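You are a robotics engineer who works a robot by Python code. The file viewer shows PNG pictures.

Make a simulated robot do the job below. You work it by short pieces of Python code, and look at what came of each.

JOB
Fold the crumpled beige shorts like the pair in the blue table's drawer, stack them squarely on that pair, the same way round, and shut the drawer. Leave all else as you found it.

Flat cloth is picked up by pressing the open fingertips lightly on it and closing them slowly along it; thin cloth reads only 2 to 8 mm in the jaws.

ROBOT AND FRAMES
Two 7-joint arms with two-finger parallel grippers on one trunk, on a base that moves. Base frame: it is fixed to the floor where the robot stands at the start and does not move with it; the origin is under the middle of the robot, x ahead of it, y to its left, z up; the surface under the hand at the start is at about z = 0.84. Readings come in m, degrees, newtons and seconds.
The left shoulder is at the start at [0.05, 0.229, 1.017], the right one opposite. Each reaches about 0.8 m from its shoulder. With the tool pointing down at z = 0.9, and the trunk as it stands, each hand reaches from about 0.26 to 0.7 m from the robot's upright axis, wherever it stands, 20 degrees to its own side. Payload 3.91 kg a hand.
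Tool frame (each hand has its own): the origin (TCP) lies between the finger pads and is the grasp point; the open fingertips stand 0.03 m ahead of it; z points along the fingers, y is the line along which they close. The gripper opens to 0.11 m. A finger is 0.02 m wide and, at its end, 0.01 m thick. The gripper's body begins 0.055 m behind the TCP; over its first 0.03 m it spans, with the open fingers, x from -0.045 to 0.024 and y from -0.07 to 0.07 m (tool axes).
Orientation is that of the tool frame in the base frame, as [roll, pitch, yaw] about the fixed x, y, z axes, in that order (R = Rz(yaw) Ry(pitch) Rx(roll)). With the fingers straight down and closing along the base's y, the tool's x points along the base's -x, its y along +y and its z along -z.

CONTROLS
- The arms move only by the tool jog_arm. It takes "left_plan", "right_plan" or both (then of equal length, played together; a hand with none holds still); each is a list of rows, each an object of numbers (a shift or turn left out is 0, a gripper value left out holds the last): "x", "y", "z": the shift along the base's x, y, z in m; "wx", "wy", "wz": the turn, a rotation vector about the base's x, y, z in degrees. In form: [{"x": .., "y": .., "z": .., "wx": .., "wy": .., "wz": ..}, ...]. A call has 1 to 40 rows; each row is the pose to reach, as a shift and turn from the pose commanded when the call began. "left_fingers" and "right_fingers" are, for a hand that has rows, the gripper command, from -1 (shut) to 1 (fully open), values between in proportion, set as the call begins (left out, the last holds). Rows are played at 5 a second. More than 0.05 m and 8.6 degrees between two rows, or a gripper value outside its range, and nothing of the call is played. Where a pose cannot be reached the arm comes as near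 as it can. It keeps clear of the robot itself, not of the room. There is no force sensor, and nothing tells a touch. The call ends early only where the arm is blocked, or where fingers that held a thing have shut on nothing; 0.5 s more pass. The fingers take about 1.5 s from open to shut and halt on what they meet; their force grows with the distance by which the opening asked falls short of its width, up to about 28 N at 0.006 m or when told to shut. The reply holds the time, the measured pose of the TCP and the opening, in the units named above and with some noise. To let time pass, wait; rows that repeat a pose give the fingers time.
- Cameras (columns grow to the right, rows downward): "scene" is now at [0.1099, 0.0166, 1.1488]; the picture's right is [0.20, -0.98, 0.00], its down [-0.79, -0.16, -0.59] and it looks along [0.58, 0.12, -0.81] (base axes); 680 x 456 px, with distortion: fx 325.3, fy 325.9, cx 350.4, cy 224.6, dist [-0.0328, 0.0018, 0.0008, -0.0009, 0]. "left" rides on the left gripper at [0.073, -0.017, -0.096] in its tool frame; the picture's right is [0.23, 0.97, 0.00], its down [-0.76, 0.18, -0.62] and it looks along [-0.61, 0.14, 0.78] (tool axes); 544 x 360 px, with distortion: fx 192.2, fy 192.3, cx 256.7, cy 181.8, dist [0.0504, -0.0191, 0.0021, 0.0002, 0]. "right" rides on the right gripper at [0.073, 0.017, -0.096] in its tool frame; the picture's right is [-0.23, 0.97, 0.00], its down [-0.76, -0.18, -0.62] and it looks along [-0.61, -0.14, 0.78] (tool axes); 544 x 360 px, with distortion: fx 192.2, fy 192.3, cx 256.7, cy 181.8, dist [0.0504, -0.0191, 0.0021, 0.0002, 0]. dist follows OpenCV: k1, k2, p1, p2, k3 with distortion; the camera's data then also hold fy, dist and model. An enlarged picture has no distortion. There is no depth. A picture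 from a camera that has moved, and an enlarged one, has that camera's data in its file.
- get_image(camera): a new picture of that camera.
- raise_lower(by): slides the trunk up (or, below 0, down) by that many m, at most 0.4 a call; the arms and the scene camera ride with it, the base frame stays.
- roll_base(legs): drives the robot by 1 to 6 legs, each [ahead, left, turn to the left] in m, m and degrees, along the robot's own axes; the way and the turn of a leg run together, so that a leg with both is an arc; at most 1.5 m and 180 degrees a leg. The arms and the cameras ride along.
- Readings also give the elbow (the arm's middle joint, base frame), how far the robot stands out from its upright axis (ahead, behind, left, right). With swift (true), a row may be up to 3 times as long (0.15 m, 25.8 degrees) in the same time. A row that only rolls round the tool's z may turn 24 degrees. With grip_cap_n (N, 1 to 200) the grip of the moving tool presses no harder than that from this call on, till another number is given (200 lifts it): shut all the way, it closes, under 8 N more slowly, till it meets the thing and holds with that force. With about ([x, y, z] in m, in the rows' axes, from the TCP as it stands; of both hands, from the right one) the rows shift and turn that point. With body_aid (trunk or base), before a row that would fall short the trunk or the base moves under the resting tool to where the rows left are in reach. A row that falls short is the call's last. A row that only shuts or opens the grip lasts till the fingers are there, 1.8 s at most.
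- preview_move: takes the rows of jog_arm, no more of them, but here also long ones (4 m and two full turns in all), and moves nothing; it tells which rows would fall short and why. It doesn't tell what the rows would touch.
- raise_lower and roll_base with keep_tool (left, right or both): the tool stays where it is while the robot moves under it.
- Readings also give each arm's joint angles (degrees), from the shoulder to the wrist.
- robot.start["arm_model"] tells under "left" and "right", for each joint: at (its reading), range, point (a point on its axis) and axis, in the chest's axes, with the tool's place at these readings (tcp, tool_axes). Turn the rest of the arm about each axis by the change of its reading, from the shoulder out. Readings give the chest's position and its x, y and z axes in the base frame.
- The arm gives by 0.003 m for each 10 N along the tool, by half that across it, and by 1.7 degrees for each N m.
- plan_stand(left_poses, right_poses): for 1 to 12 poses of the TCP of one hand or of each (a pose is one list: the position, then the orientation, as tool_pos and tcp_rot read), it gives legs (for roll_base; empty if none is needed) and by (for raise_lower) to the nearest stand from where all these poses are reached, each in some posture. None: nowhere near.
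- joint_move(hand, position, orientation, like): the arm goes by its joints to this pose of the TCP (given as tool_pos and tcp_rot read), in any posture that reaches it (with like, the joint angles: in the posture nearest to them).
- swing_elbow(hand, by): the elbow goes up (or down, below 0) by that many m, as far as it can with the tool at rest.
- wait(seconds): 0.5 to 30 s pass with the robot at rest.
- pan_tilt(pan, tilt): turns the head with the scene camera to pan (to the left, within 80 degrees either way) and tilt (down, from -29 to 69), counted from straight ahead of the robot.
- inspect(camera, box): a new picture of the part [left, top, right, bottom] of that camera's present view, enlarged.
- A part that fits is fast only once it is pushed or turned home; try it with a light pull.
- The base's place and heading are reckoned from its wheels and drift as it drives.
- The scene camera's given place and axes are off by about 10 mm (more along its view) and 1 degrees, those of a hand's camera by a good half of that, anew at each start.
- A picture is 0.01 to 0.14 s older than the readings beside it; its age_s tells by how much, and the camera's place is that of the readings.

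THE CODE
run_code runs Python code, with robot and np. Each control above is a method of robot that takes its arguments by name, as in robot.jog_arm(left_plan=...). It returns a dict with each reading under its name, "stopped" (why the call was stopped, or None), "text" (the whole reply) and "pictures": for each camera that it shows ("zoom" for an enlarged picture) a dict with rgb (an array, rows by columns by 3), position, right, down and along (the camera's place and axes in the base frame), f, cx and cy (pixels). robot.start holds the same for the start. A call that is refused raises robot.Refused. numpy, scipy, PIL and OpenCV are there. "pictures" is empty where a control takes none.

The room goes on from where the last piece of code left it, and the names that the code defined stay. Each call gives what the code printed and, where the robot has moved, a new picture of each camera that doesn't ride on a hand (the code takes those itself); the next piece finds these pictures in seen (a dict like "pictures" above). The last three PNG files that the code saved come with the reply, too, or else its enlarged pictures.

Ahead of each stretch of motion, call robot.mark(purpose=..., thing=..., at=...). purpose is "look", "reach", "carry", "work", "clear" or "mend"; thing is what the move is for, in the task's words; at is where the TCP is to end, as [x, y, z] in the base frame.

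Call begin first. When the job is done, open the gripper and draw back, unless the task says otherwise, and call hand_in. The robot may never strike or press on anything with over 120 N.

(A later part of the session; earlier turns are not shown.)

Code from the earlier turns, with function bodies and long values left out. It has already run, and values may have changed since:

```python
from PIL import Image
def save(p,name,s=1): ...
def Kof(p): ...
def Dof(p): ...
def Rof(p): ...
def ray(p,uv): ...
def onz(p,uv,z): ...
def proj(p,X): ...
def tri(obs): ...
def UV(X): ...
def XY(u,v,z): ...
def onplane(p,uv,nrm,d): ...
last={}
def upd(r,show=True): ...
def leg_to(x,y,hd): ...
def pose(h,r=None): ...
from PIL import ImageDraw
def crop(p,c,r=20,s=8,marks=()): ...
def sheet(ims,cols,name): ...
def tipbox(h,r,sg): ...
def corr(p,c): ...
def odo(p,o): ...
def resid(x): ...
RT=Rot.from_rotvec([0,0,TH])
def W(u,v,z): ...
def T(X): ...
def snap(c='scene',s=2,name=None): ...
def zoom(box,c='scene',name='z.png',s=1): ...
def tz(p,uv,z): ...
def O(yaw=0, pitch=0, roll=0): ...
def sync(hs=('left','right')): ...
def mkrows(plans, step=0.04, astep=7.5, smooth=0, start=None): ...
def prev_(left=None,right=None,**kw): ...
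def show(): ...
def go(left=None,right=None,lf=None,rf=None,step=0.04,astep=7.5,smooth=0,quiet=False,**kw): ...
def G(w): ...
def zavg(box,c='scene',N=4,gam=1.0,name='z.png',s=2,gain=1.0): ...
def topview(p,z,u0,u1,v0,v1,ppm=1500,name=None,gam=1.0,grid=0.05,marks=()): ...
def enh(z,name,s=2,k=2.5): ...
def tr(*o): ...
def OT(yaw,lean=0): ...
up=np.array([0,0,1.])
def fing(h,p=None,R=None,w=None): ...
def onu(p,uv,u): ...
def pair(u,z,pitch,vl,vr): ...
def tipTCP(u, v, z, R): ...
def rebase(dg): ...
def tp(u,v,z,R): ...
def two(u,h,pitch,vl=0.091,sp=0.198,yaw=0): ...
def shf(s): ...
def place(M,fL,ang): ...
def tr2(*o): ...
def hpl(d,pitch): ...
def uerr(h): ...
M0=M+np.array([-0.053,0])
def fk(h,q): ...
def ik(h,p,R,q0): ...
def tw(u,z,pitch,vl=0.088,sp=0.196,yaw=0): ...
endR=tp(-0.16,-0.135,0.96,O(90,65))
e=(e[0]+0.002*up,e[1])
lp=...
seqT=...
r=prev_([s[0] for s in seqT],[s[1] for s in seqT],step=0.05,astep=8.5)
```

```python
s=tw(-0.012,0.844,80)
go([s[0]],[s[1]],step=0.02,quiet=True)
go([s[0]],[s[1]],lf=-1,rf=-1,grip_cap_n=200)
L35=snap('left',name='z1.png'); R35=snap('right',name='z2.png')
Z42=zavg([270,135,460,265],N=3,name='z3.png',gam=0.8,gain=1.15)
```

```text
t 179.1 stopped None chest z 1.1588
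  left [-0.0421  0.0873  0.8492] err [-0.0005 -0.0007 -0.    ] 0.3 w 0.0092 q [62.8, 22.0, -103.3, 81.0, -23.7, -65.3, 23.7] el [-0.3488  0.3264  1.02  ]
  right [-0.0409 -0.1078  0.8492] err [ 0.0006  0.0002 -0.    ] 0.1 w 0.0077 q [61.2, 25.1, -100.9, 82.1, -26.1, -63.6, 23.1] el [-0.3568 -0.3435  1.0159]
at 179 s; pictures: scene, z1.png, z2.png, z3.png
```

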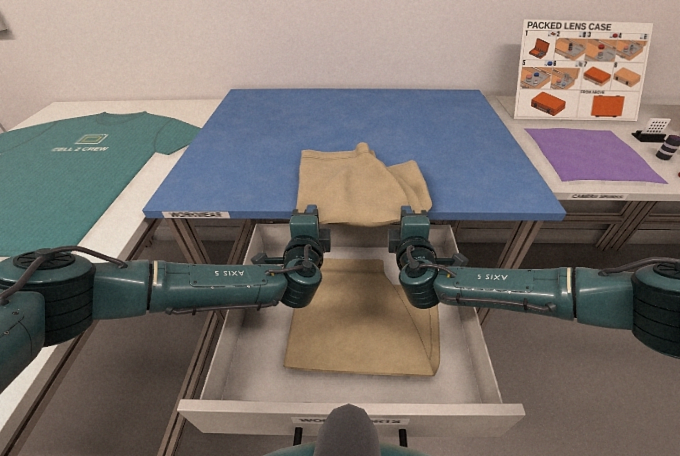

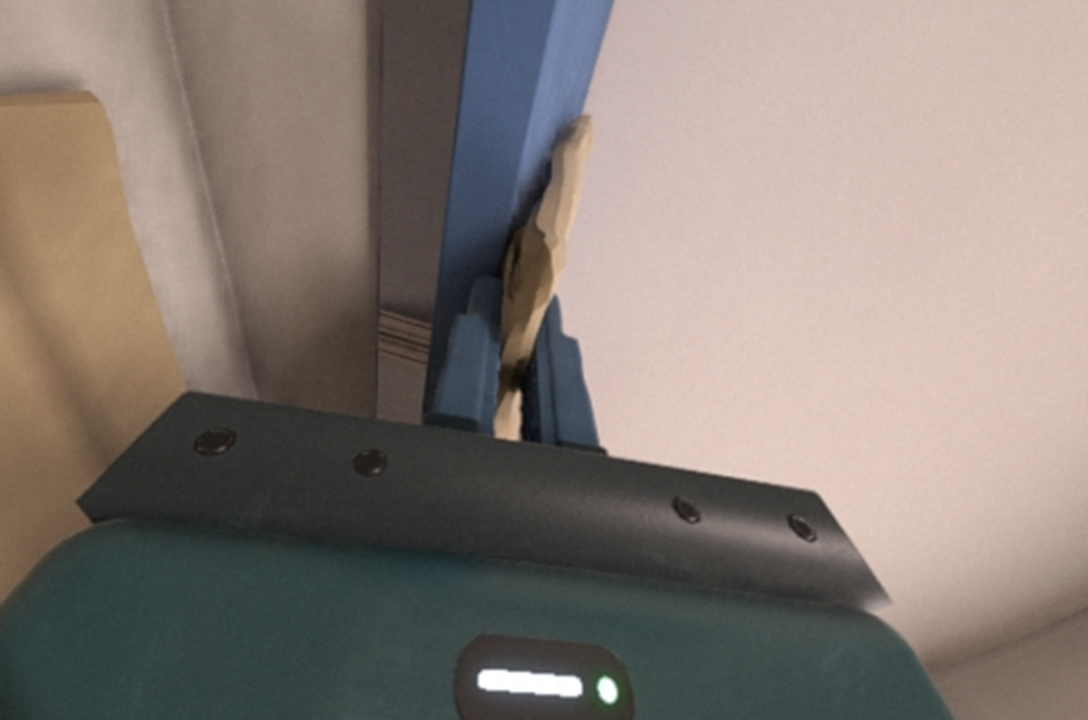

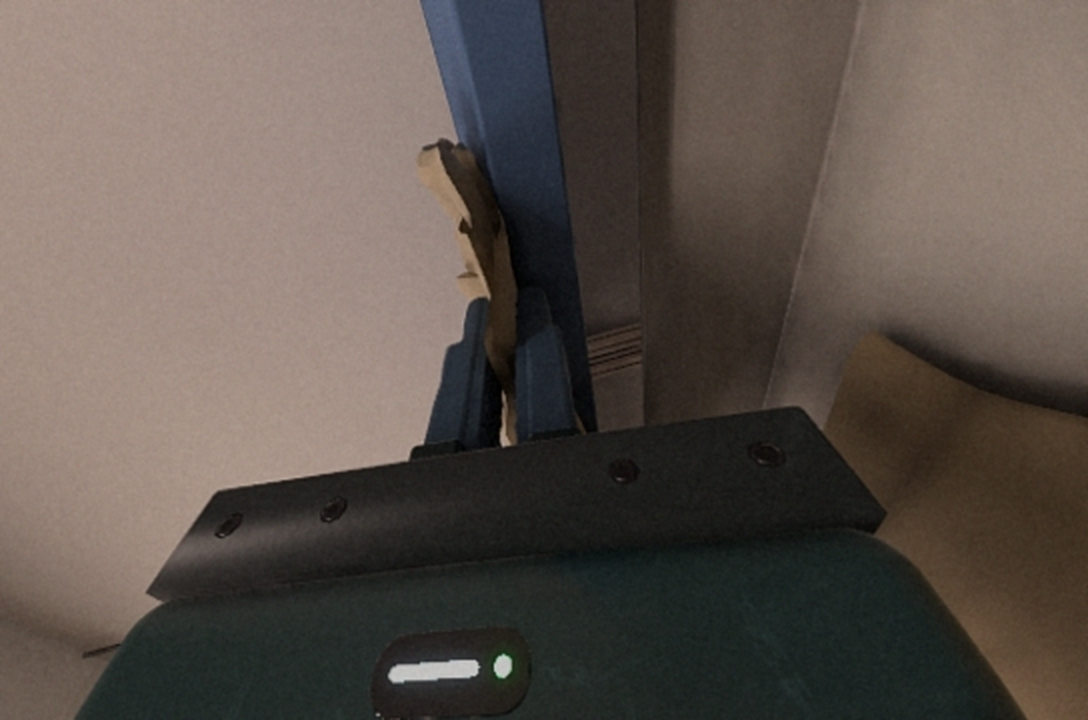

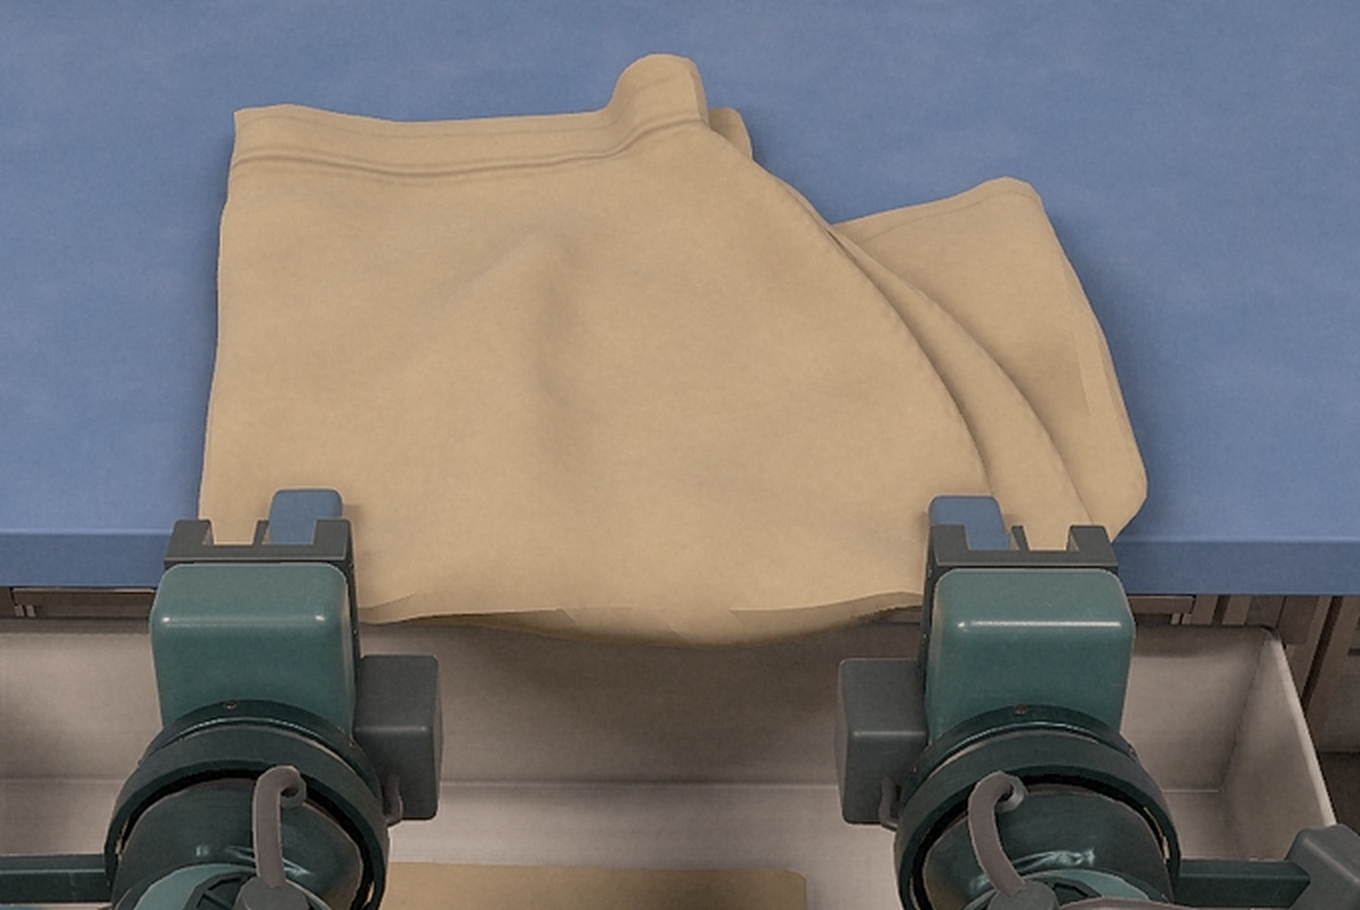

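```python
seq=[tw(-0.07,0.852,76,0.087,0.197),tw(-0.14,0.835,65,0.085,0.198,-1),tw(-0.19,0.805,50,0.083,0.198,-2),tw(-0.222,0.775,38,0.082,0.198,-2.5)]
r=prev_([s[0] for s in seq],[s[1] for s in seq],step=0.022,smooth=1)
if 'every row' in r['text']:
    robot.mark(purpose="carry",thing="folded shorts",at=tw(-0.252,0.745,27,0.082)[0][0].tolist())
    go([s[0] for s in seq],[s[1] for s in seq],step=0.022,smooth=1)
    L36=snap('left',name='z1.png'); R36=snap('right',name='z2.png')
    Z43=zavg([230,200,480,370],N=3,name='z3.png',gam=0.8,gain=1.15)
```

```text
12 every row is in reach
t 182.2 stopped None chest z 1.1594
  left [-0.2364  0.0823  0.7986] err [-0.0003 -0.0005 -0.    ] 0.3 w 0.0077 q [61.1, 32.5, -101.9, 115.5, 16.4, -78.2, 5.3] el [-0.3723  0.3772  1.024 ]
  right [-0.2446 -0.1152  0.798 ] err [ 0.0001  0.     -0.0006] 0.3 w 0.0075 q [57.3, 37.1, -98.9, 118.5, 14.0, -81.0, 6.5] el [-0.3915 -0.4014  1.017 ]
at 182 s; pictures: scene, z1.png, z2.png, z3.png
```

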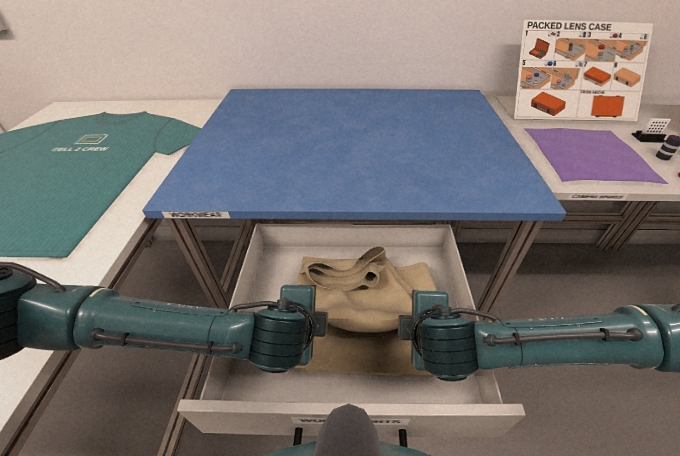

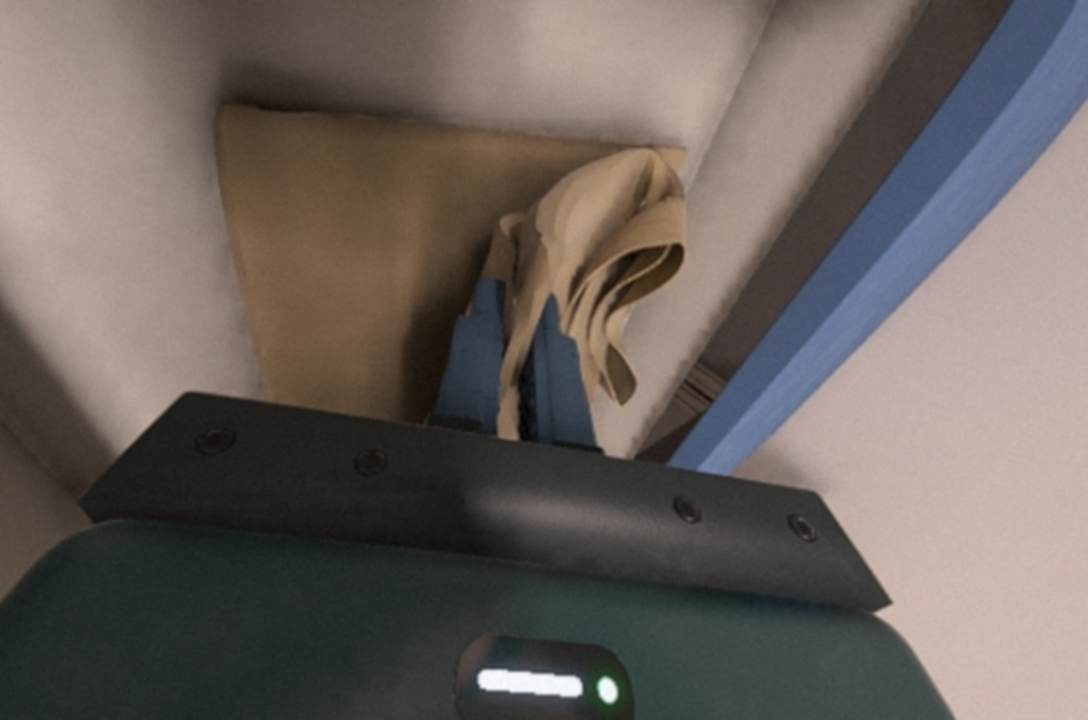

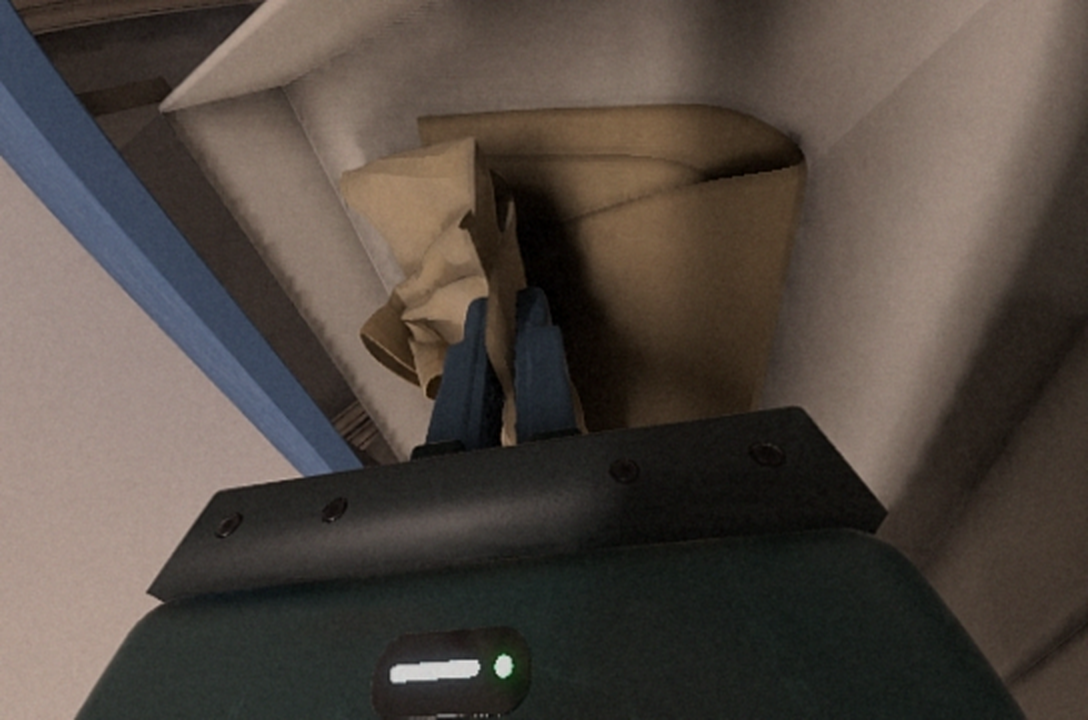

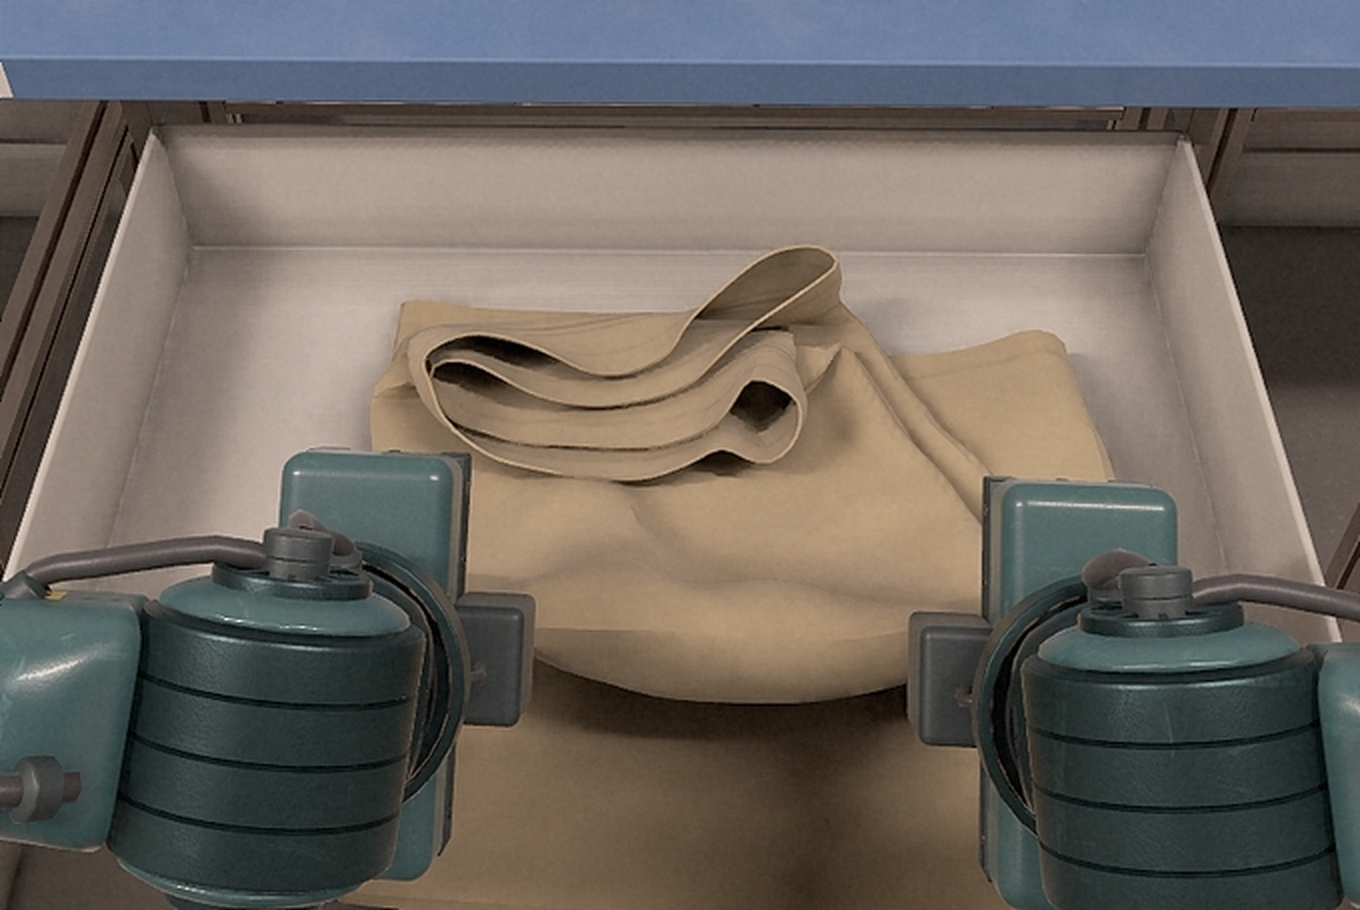

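```python
seq=[tw(-0.205,0.86,38,0.082,0.198,-2.5),tw(-0.14,0.945,40,0.082,0.198,-2.5),tw(-0.055,0.98,42,0.082,0.198,-2.5)]
r=prev_([s[0] for s in seq],[s[1] for s in seq],step=0.025,smooth=2)
if 'every row' in r['text']:
    robot.mark(purpose="mend",thing="folded shorts (curled waistband)",at=seq[-1][0][0].tolist())
    go([s[0] for s in seq],[s[1] for s in seq],step=0.025,smooth=2)
    L37=snap('left',name='z1.png'); R37=snap('right',name='z2.png')
    Z44=zavg([220,130,490,320],N=1,name='z3.png',gam=0.8,gain=1.15)
```

```text
13 every row is in reach
t 186.2 stopped None chest z 1.1591
  left [-0.0711  0.0827  1.0016] err [-0.0004 -0.0002 -0.0007] 0.2 w 0.0079 q [83.8, 28.6, -84.9, 97.1, 46.0, -76.1, -20.5] el [-0.3278  0.359   1.1299]
  right [-0.0792 -0.1155  1.0015] err [ 0.0002 -0.0004 -0.0008] 0.4 w 0.0075 q [80.3, 32.2, -80.8, 100.9, 42.9, -81.2, -18.8] el [-0.3383 -0.3783  1.1171]
at 188 s; pictures: scene, z1.png, z2.png, z3.png
```

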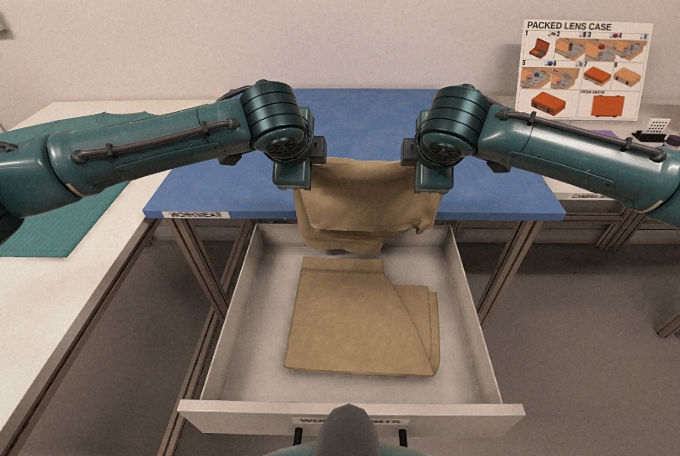

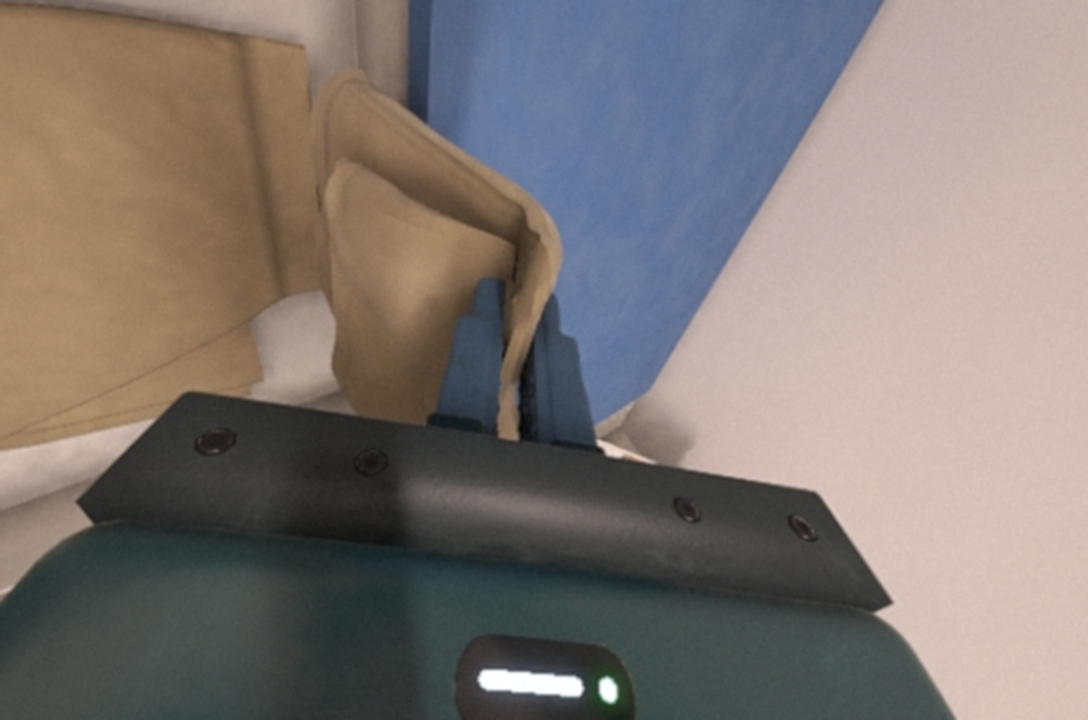

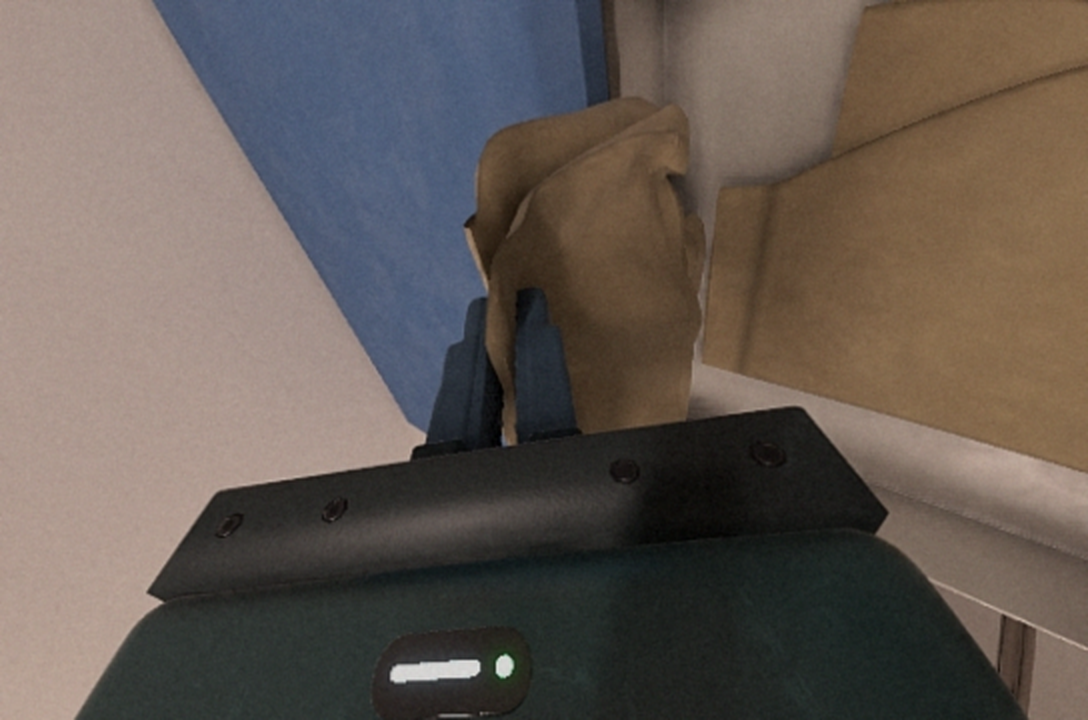

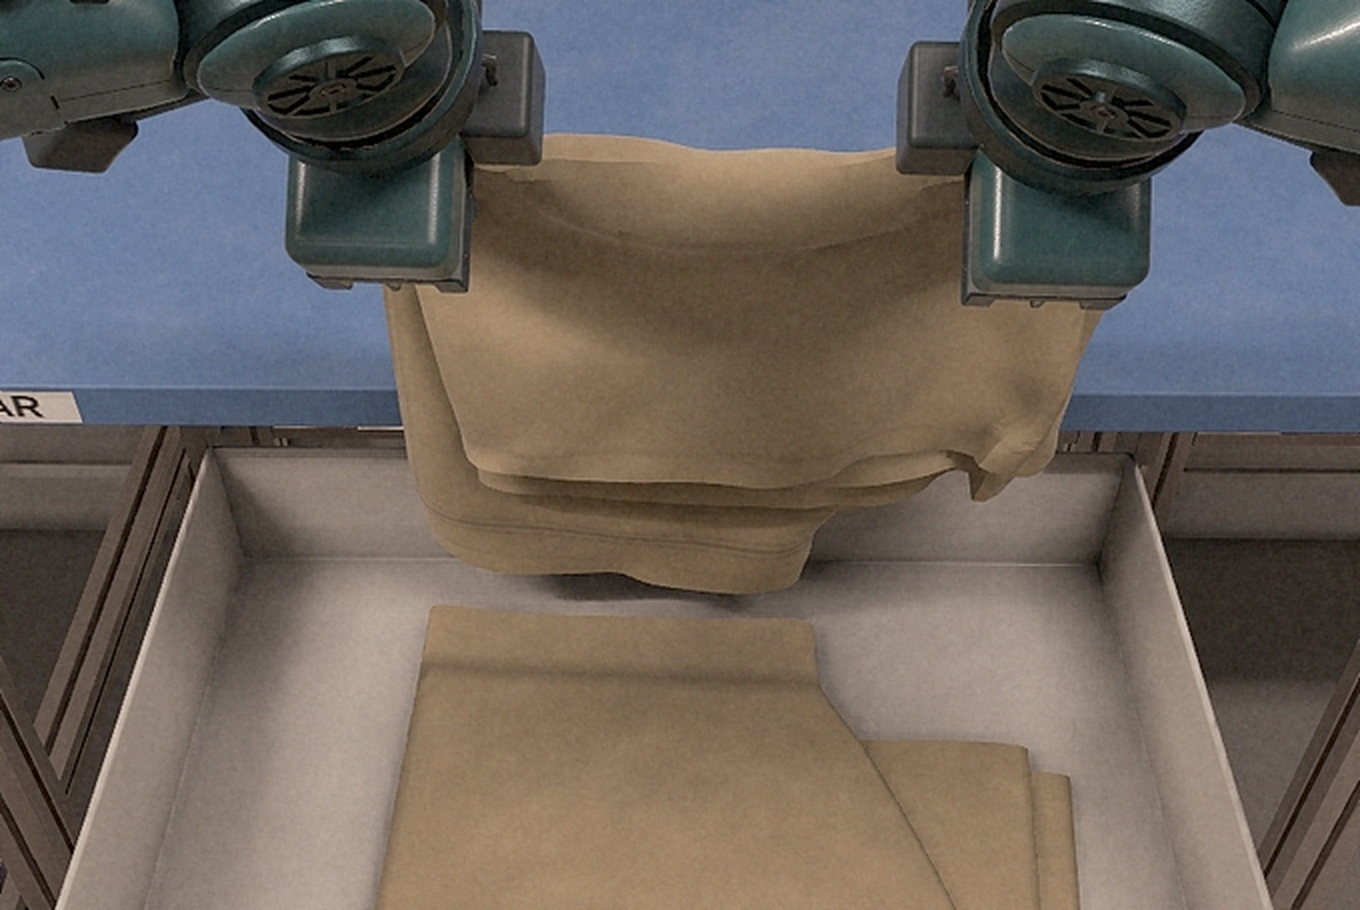

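```python
L37=snap('left',s=0); R37=snap('right',s=0); Z44=zavg([260,170,450,300],N=1,name='z3.png',gam=0.75,gain=1.2)
ZL=zavg([130,10,290,190],'left',N=1,name='z1.png'); ZR=zavg([230,30,390,210],'right',N=1,name='z2.png',gam=0.75,gain=1.2)
for p in(Z44,ZL,ZR): print(T(p['position']))
```

```text
[-0.5345 -0.0014  1.3045]
[-0.1469  0.1628  1.0679]
[-0.16   -0.1878  1.066 ]
at 190 s; pictures: z3.png, z1.png, z2.png
```

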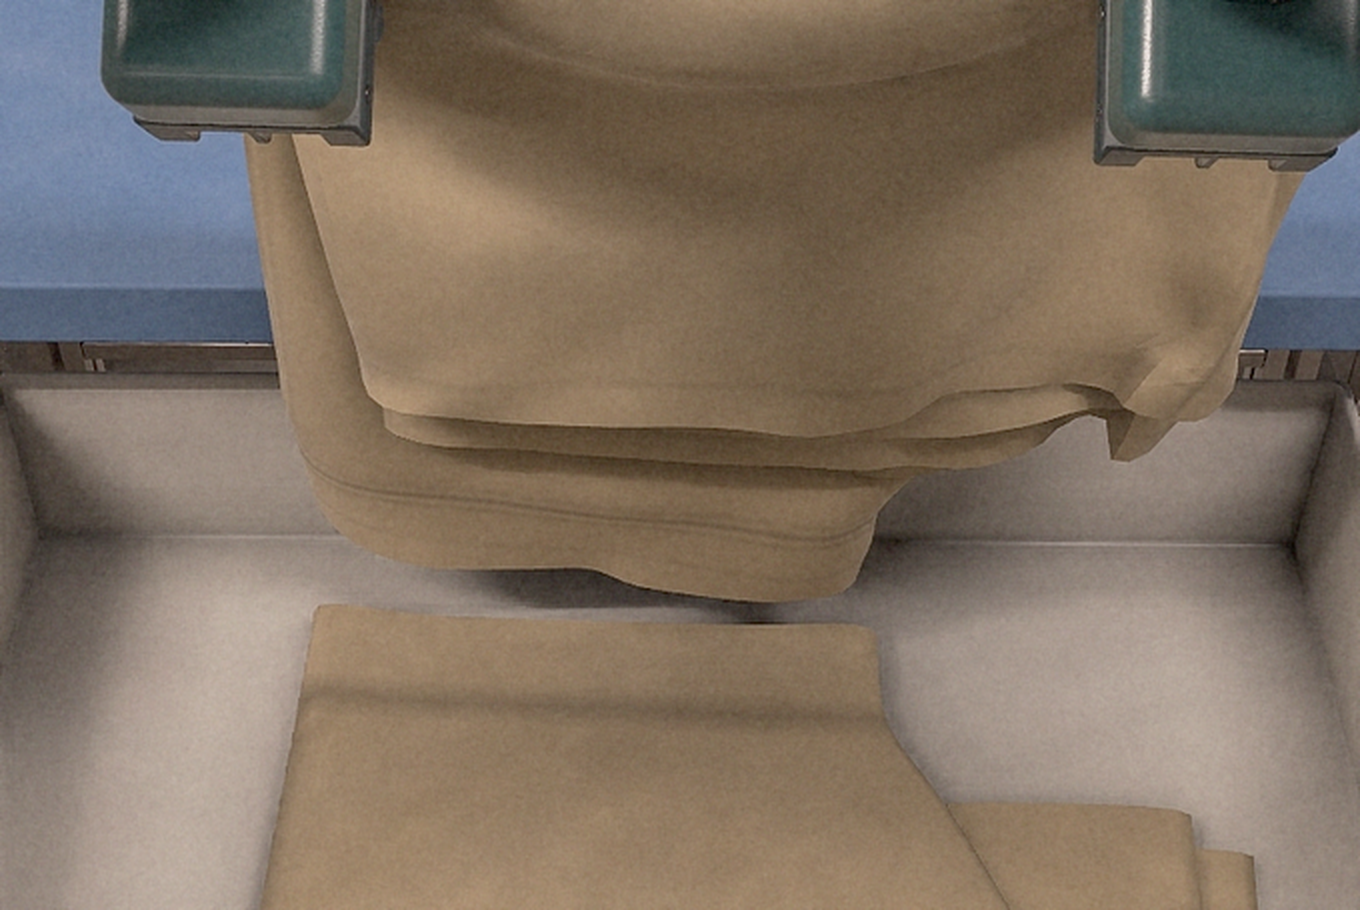

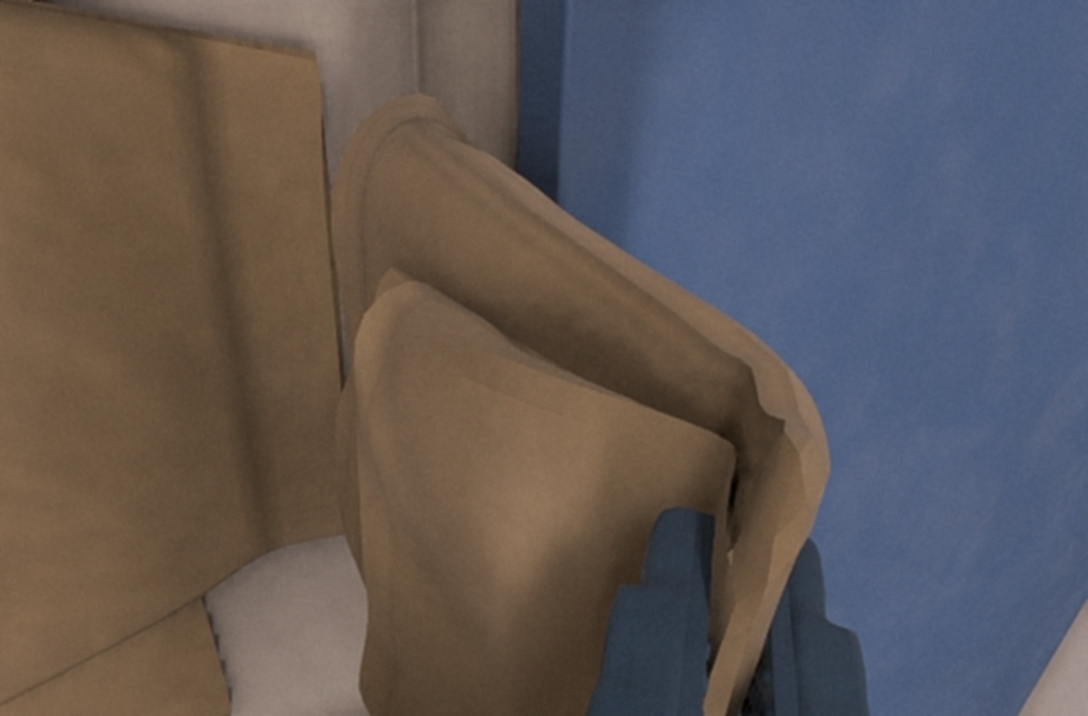

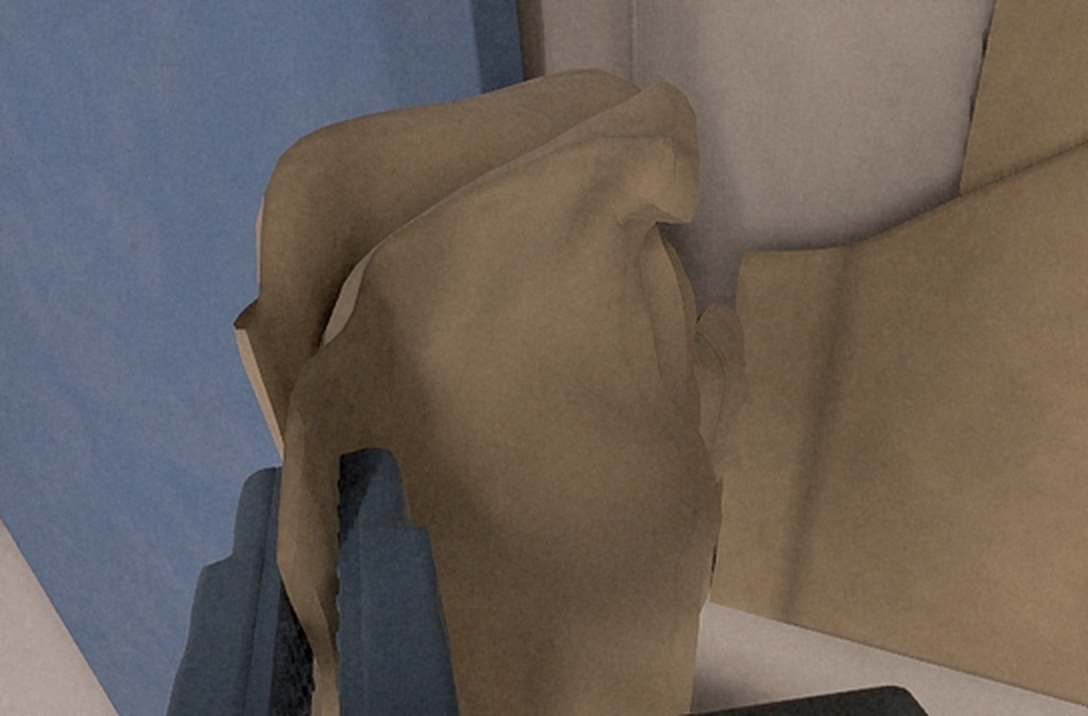

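```python
show()
print(M0)
p=snap('scene',s=2,name='S50.png')
pl=snap('left',s=2,name='L50.png')
pr=snap('right',s=2,name='R50.png')
```

```text
t 186.2 stopped None chest z 1.1591
  left [-0.0711  0.0827  1.0016] err [-0.0004 -0.0002 -0.0007] 0.2 w 0.0079 q [83.8, 28.6, -84.9, 97.1, 46.0, -76.1, -20.5] el [-0.3278  0.359   1.1299]
  right [-0.0792 -0.1155  1.0015] err [ 0.0002 -0.0004 -0.0008] 0.4 w 0.0075 q [80.3, 32.2, -80.8, 100.9, 42.9, -81.2, -18.8] el [-0.3383 -0.3783  1.1171]
[[-0.023  0.121]
 [-0.028 -0.071]
 [-0.068 -0.072]
 [-0.101 -0.09 ]
 [-0.101 -0.167]
 [-0.114 -0.185]
 [-0.273 -0.163]
 [-0.296 -0.146]
 [-0.285  0.124]
 [-0.023  0.121]]
at 190 s; pictures: S50.png, L50.png, R50.png
```

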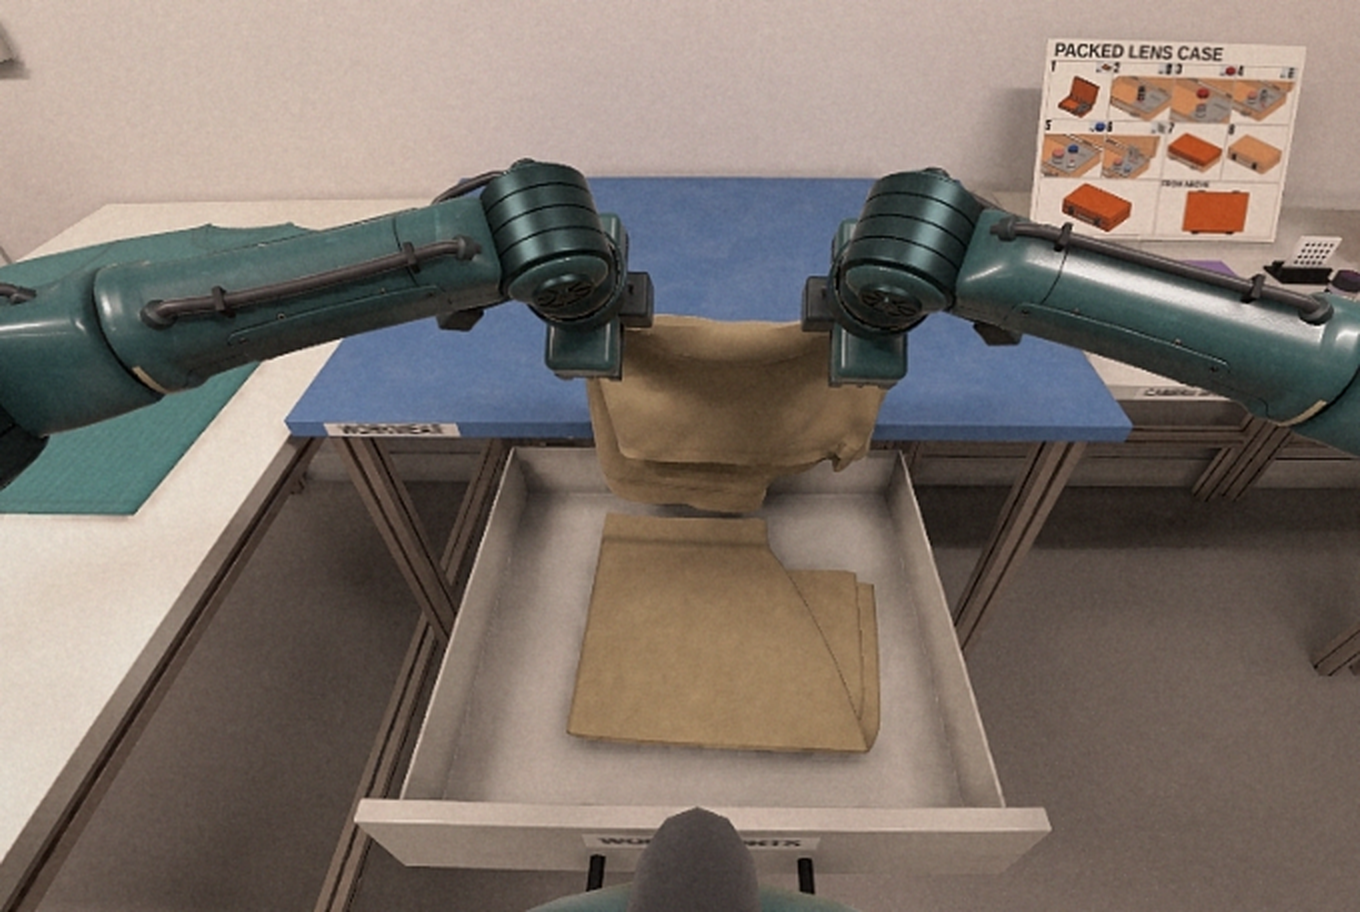

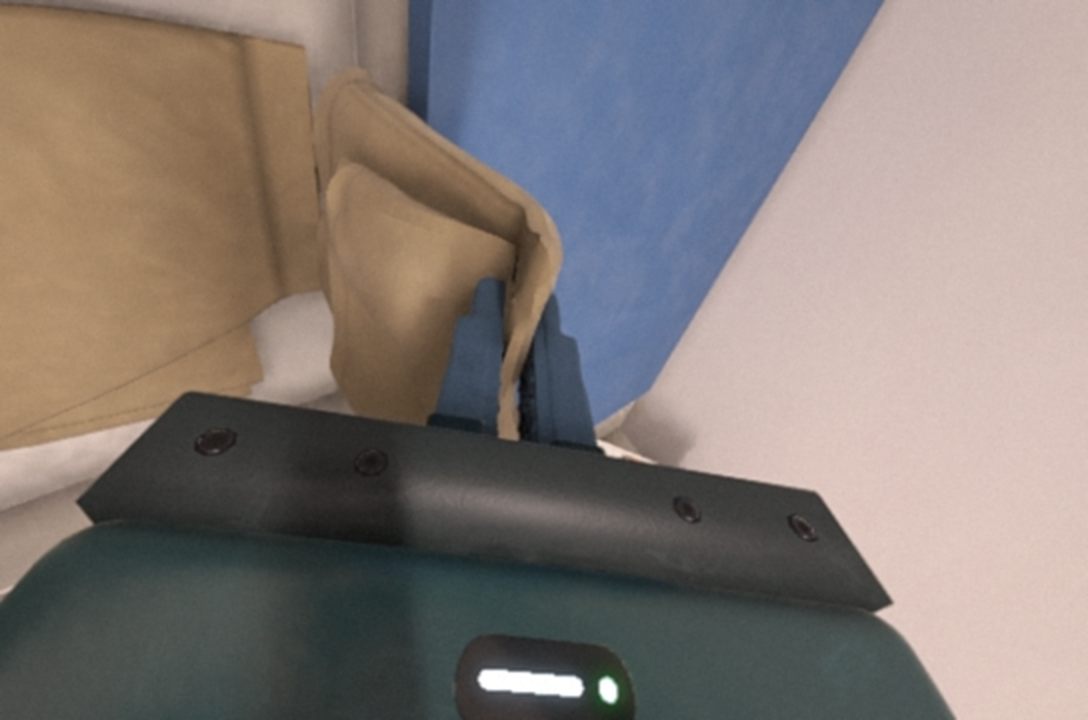

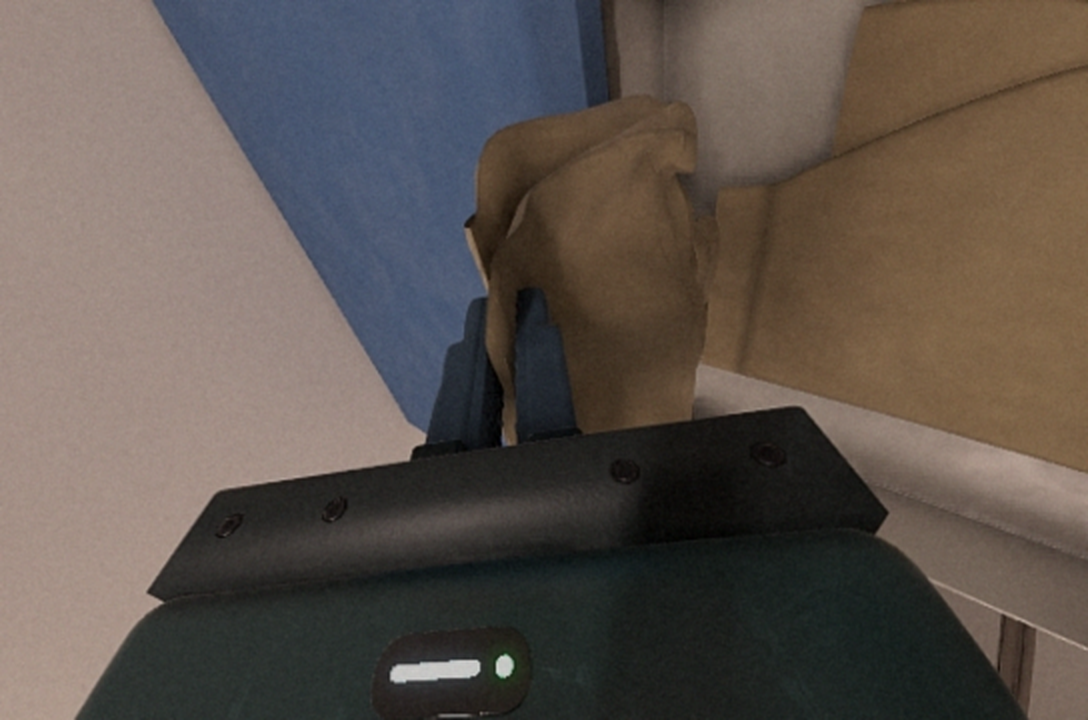

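```python
ZS=zavg([270,140,470,280],'scene',N=4,name='ZS.png',s=2)
ZL2=zavg([120,10,320,150],'left',N=4,name='ZL.png',s=2)
ZR2=zavg([220,30,420,210],'right',N=4,name='ZR.png',s=2,gam=0.8)
print(ZS['rgb'].shape,ZL2['rgb'].shape,ZR2['rgb'].shape)
print(T(ZL2['position']),T(ZR2['position']),T(ZS['position']))
```

```text
(455, 680, 3) (358, 544, 3) (358, 544, 3)
[-0.1469  0.1628  1.0679] [-0.16   -0.1878  1.066 ] [-0.5345 -0.0014  1.3045]
at 190 s; pictures: ZS.png, ZL.png, ZR.png
```

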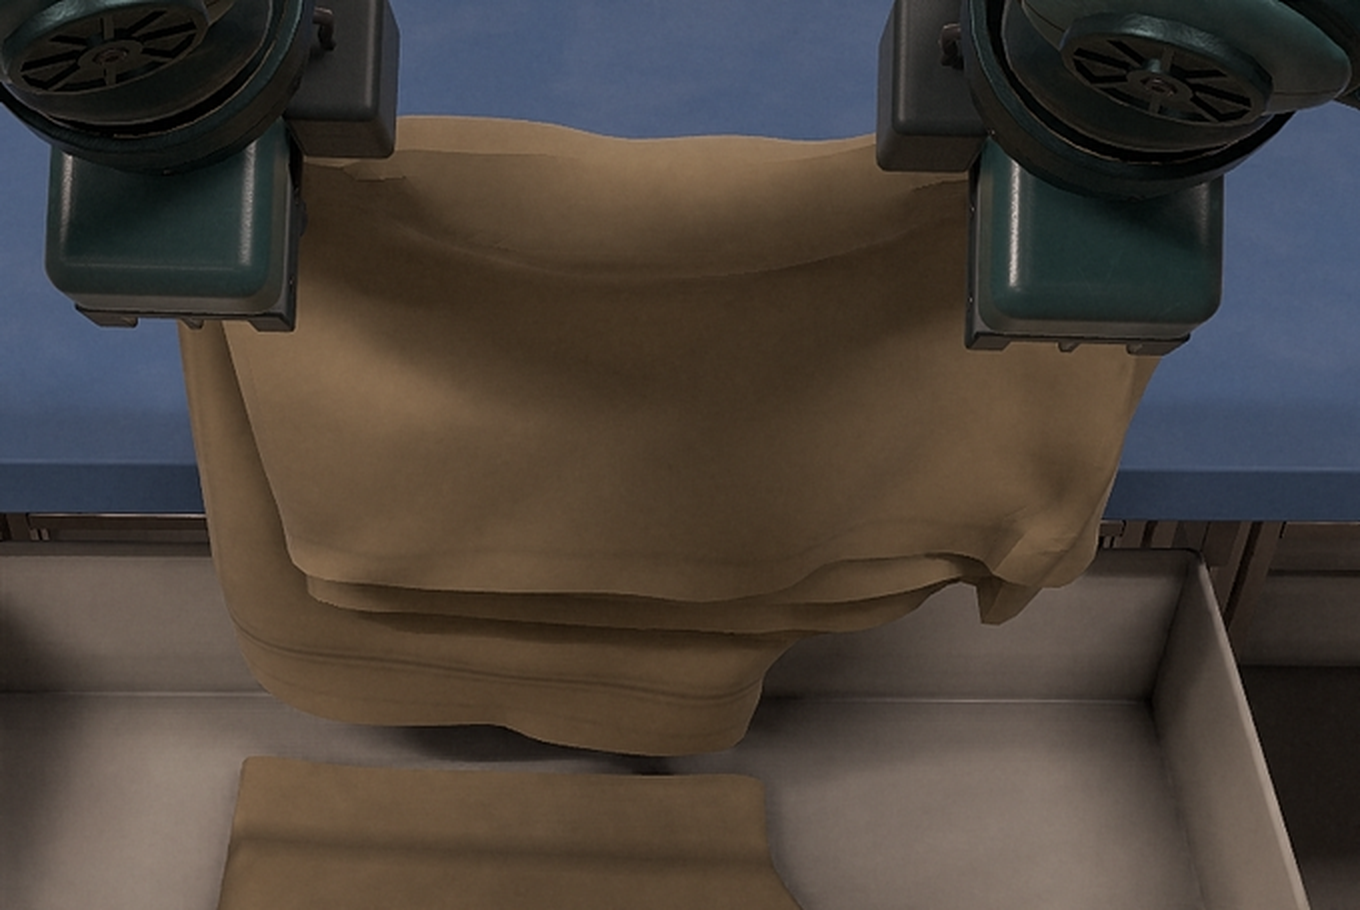

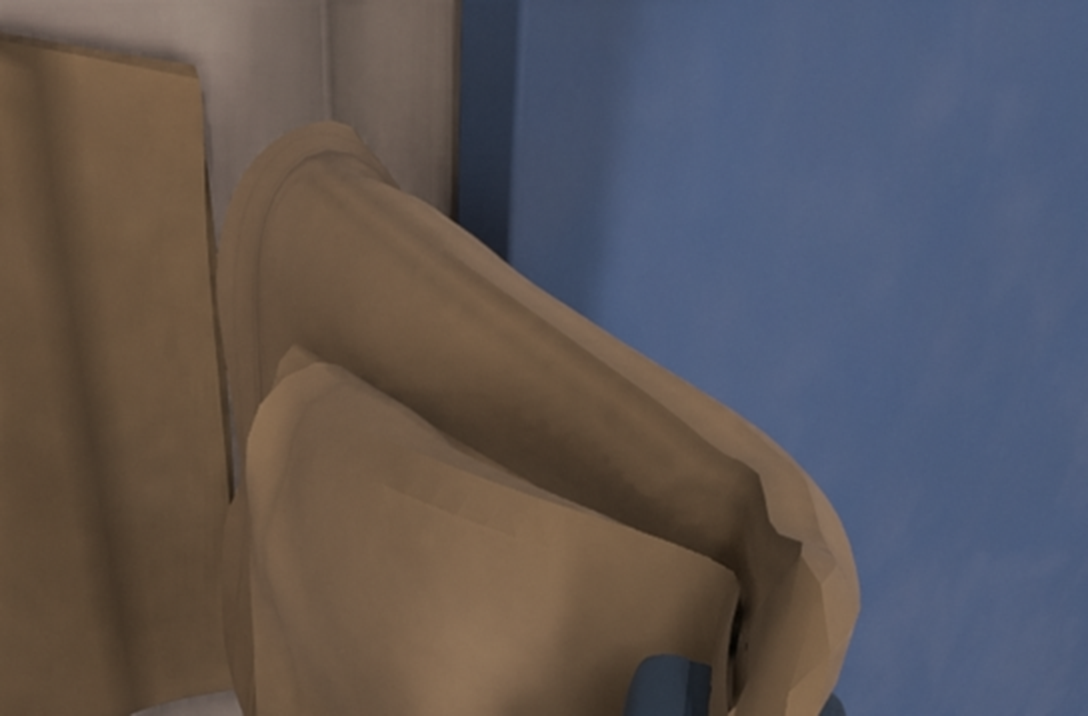

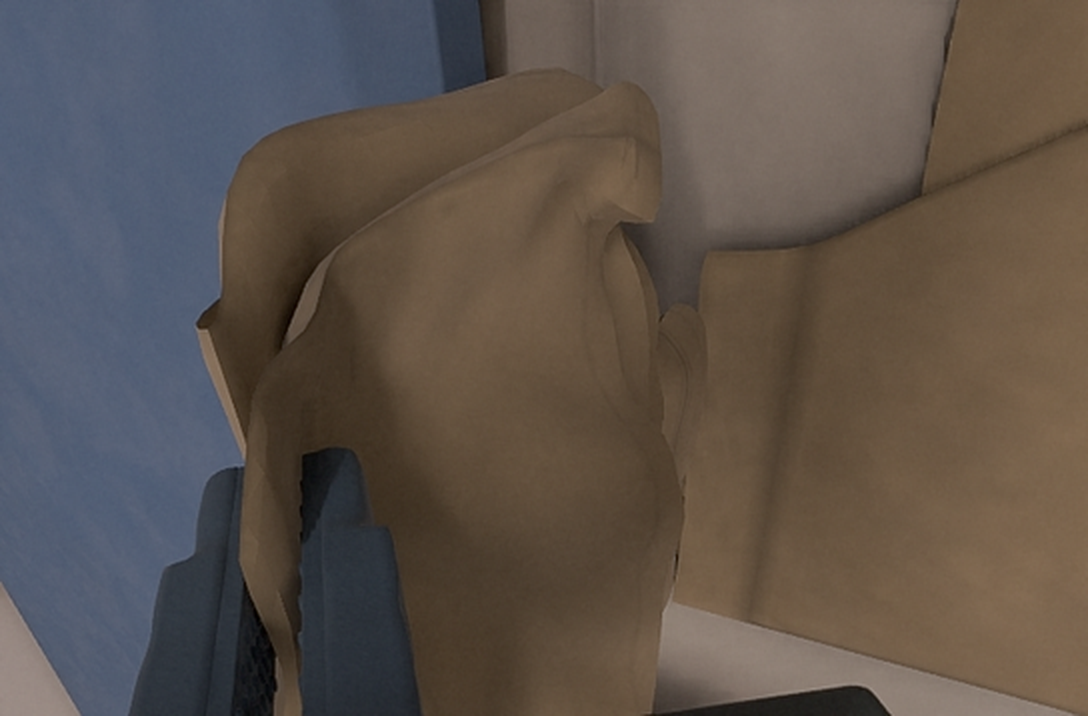

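```python
tr2((ZS,(738,745)),(ZR2,(682,306)))
tr2((ZS,(262,688)),(ZL2,(315,123)))
tr2((ZS,(293,560)),(ZL2,(322,364)))
tr2((ZS,(308,592)),(ZL2,(295,346)))
tr2((ZS,(995,622)),(ZR2,(652,220)))
path=[(-0.042,0.962,42),(-0.05,0.945,42),(-0.085,0.917,42),(-0.12,0.877,42),(-0.17,0.835,40),(-0.222,0.785,35),(-0.255,0.745,27)]
wl=[tw(u,z,p,0.082,0.198,-2.5) for u,z,p in path]
r=prev_([w[0] for w in wl],[w[1] for w in wl],step=0.02)
```

```text
[-0.03   -0.0592  0.7282] [-3.2 -4.2  3.9 -3.5]
[0.0037 0.1173 0.7148] [-1.5  1.1  1.8  2.7]
[-0.0485  0.0893  0.8332] [-1.   1.   1.7  1.8]
[-0.0465  0.0869  0.8157] [-2.2  2.   3.4  3.8]
[-0.0678 -0.1283  0.8362] [ -8.6 -10.4  13.4 -13.4]
20 every row is in reach
at 190 s; pictures: scene
```

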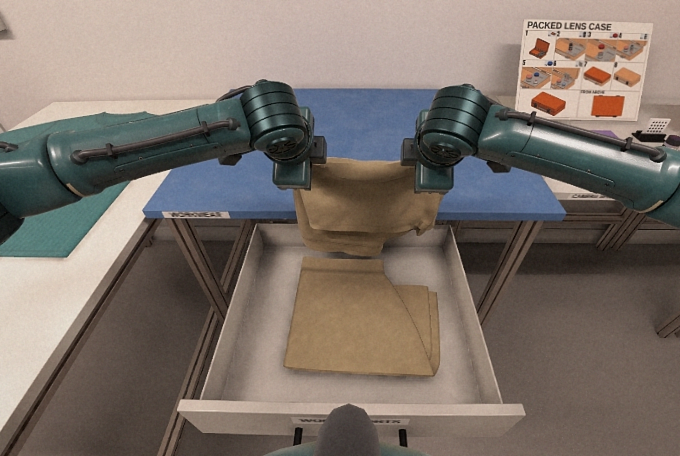

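```python
robot.mark(purpose='carry',thing='beige shorts',at=list(map(float,tw(-0.255,0.745,27,0.082,0.198,-2.5)[0][0])))
path=[(-0.057,0.966,42),(-0.085,0.948,42),(-0.115,0.912,42)]
wl=[tw(u,z,p,0.082,0.198,-2.5) for u,z,p in path]
r=go([w[0] for w in wl],[w[1] for w in wl],step=0.012)
ZS=zavg([270,160,470,330],'scene',N=3,name='ZS.png',s=2)
pl=snap('left',s=2,name='L50.png')
pr=snap('right',s=2,name='R50.png')
```

```text
t 192.2 stopped None chest z 1.1594
  left [-0.1313  0.0833  0.934 ] err [-0.0005  0.0004 -0.0003] 0.2 w 0.0079 q [75.9, 32.3, -89.2, 109.2, 35.3, -77.8, -10.0] el [-0.3442  0.3762  1.093 ]
  right [-0.1392 -0.1151  0.9338] err [ 0.0002  0.0001 -0.0005] 0.3 w 0.0075 q [72.8, 36.0, -86.2, 112.6, 33.0, -82.1, -8.3] el [-0.3574 -0.396   1.0832]
at 194 s; pictures: scene, ZS.png, L50.png, R50.png
```

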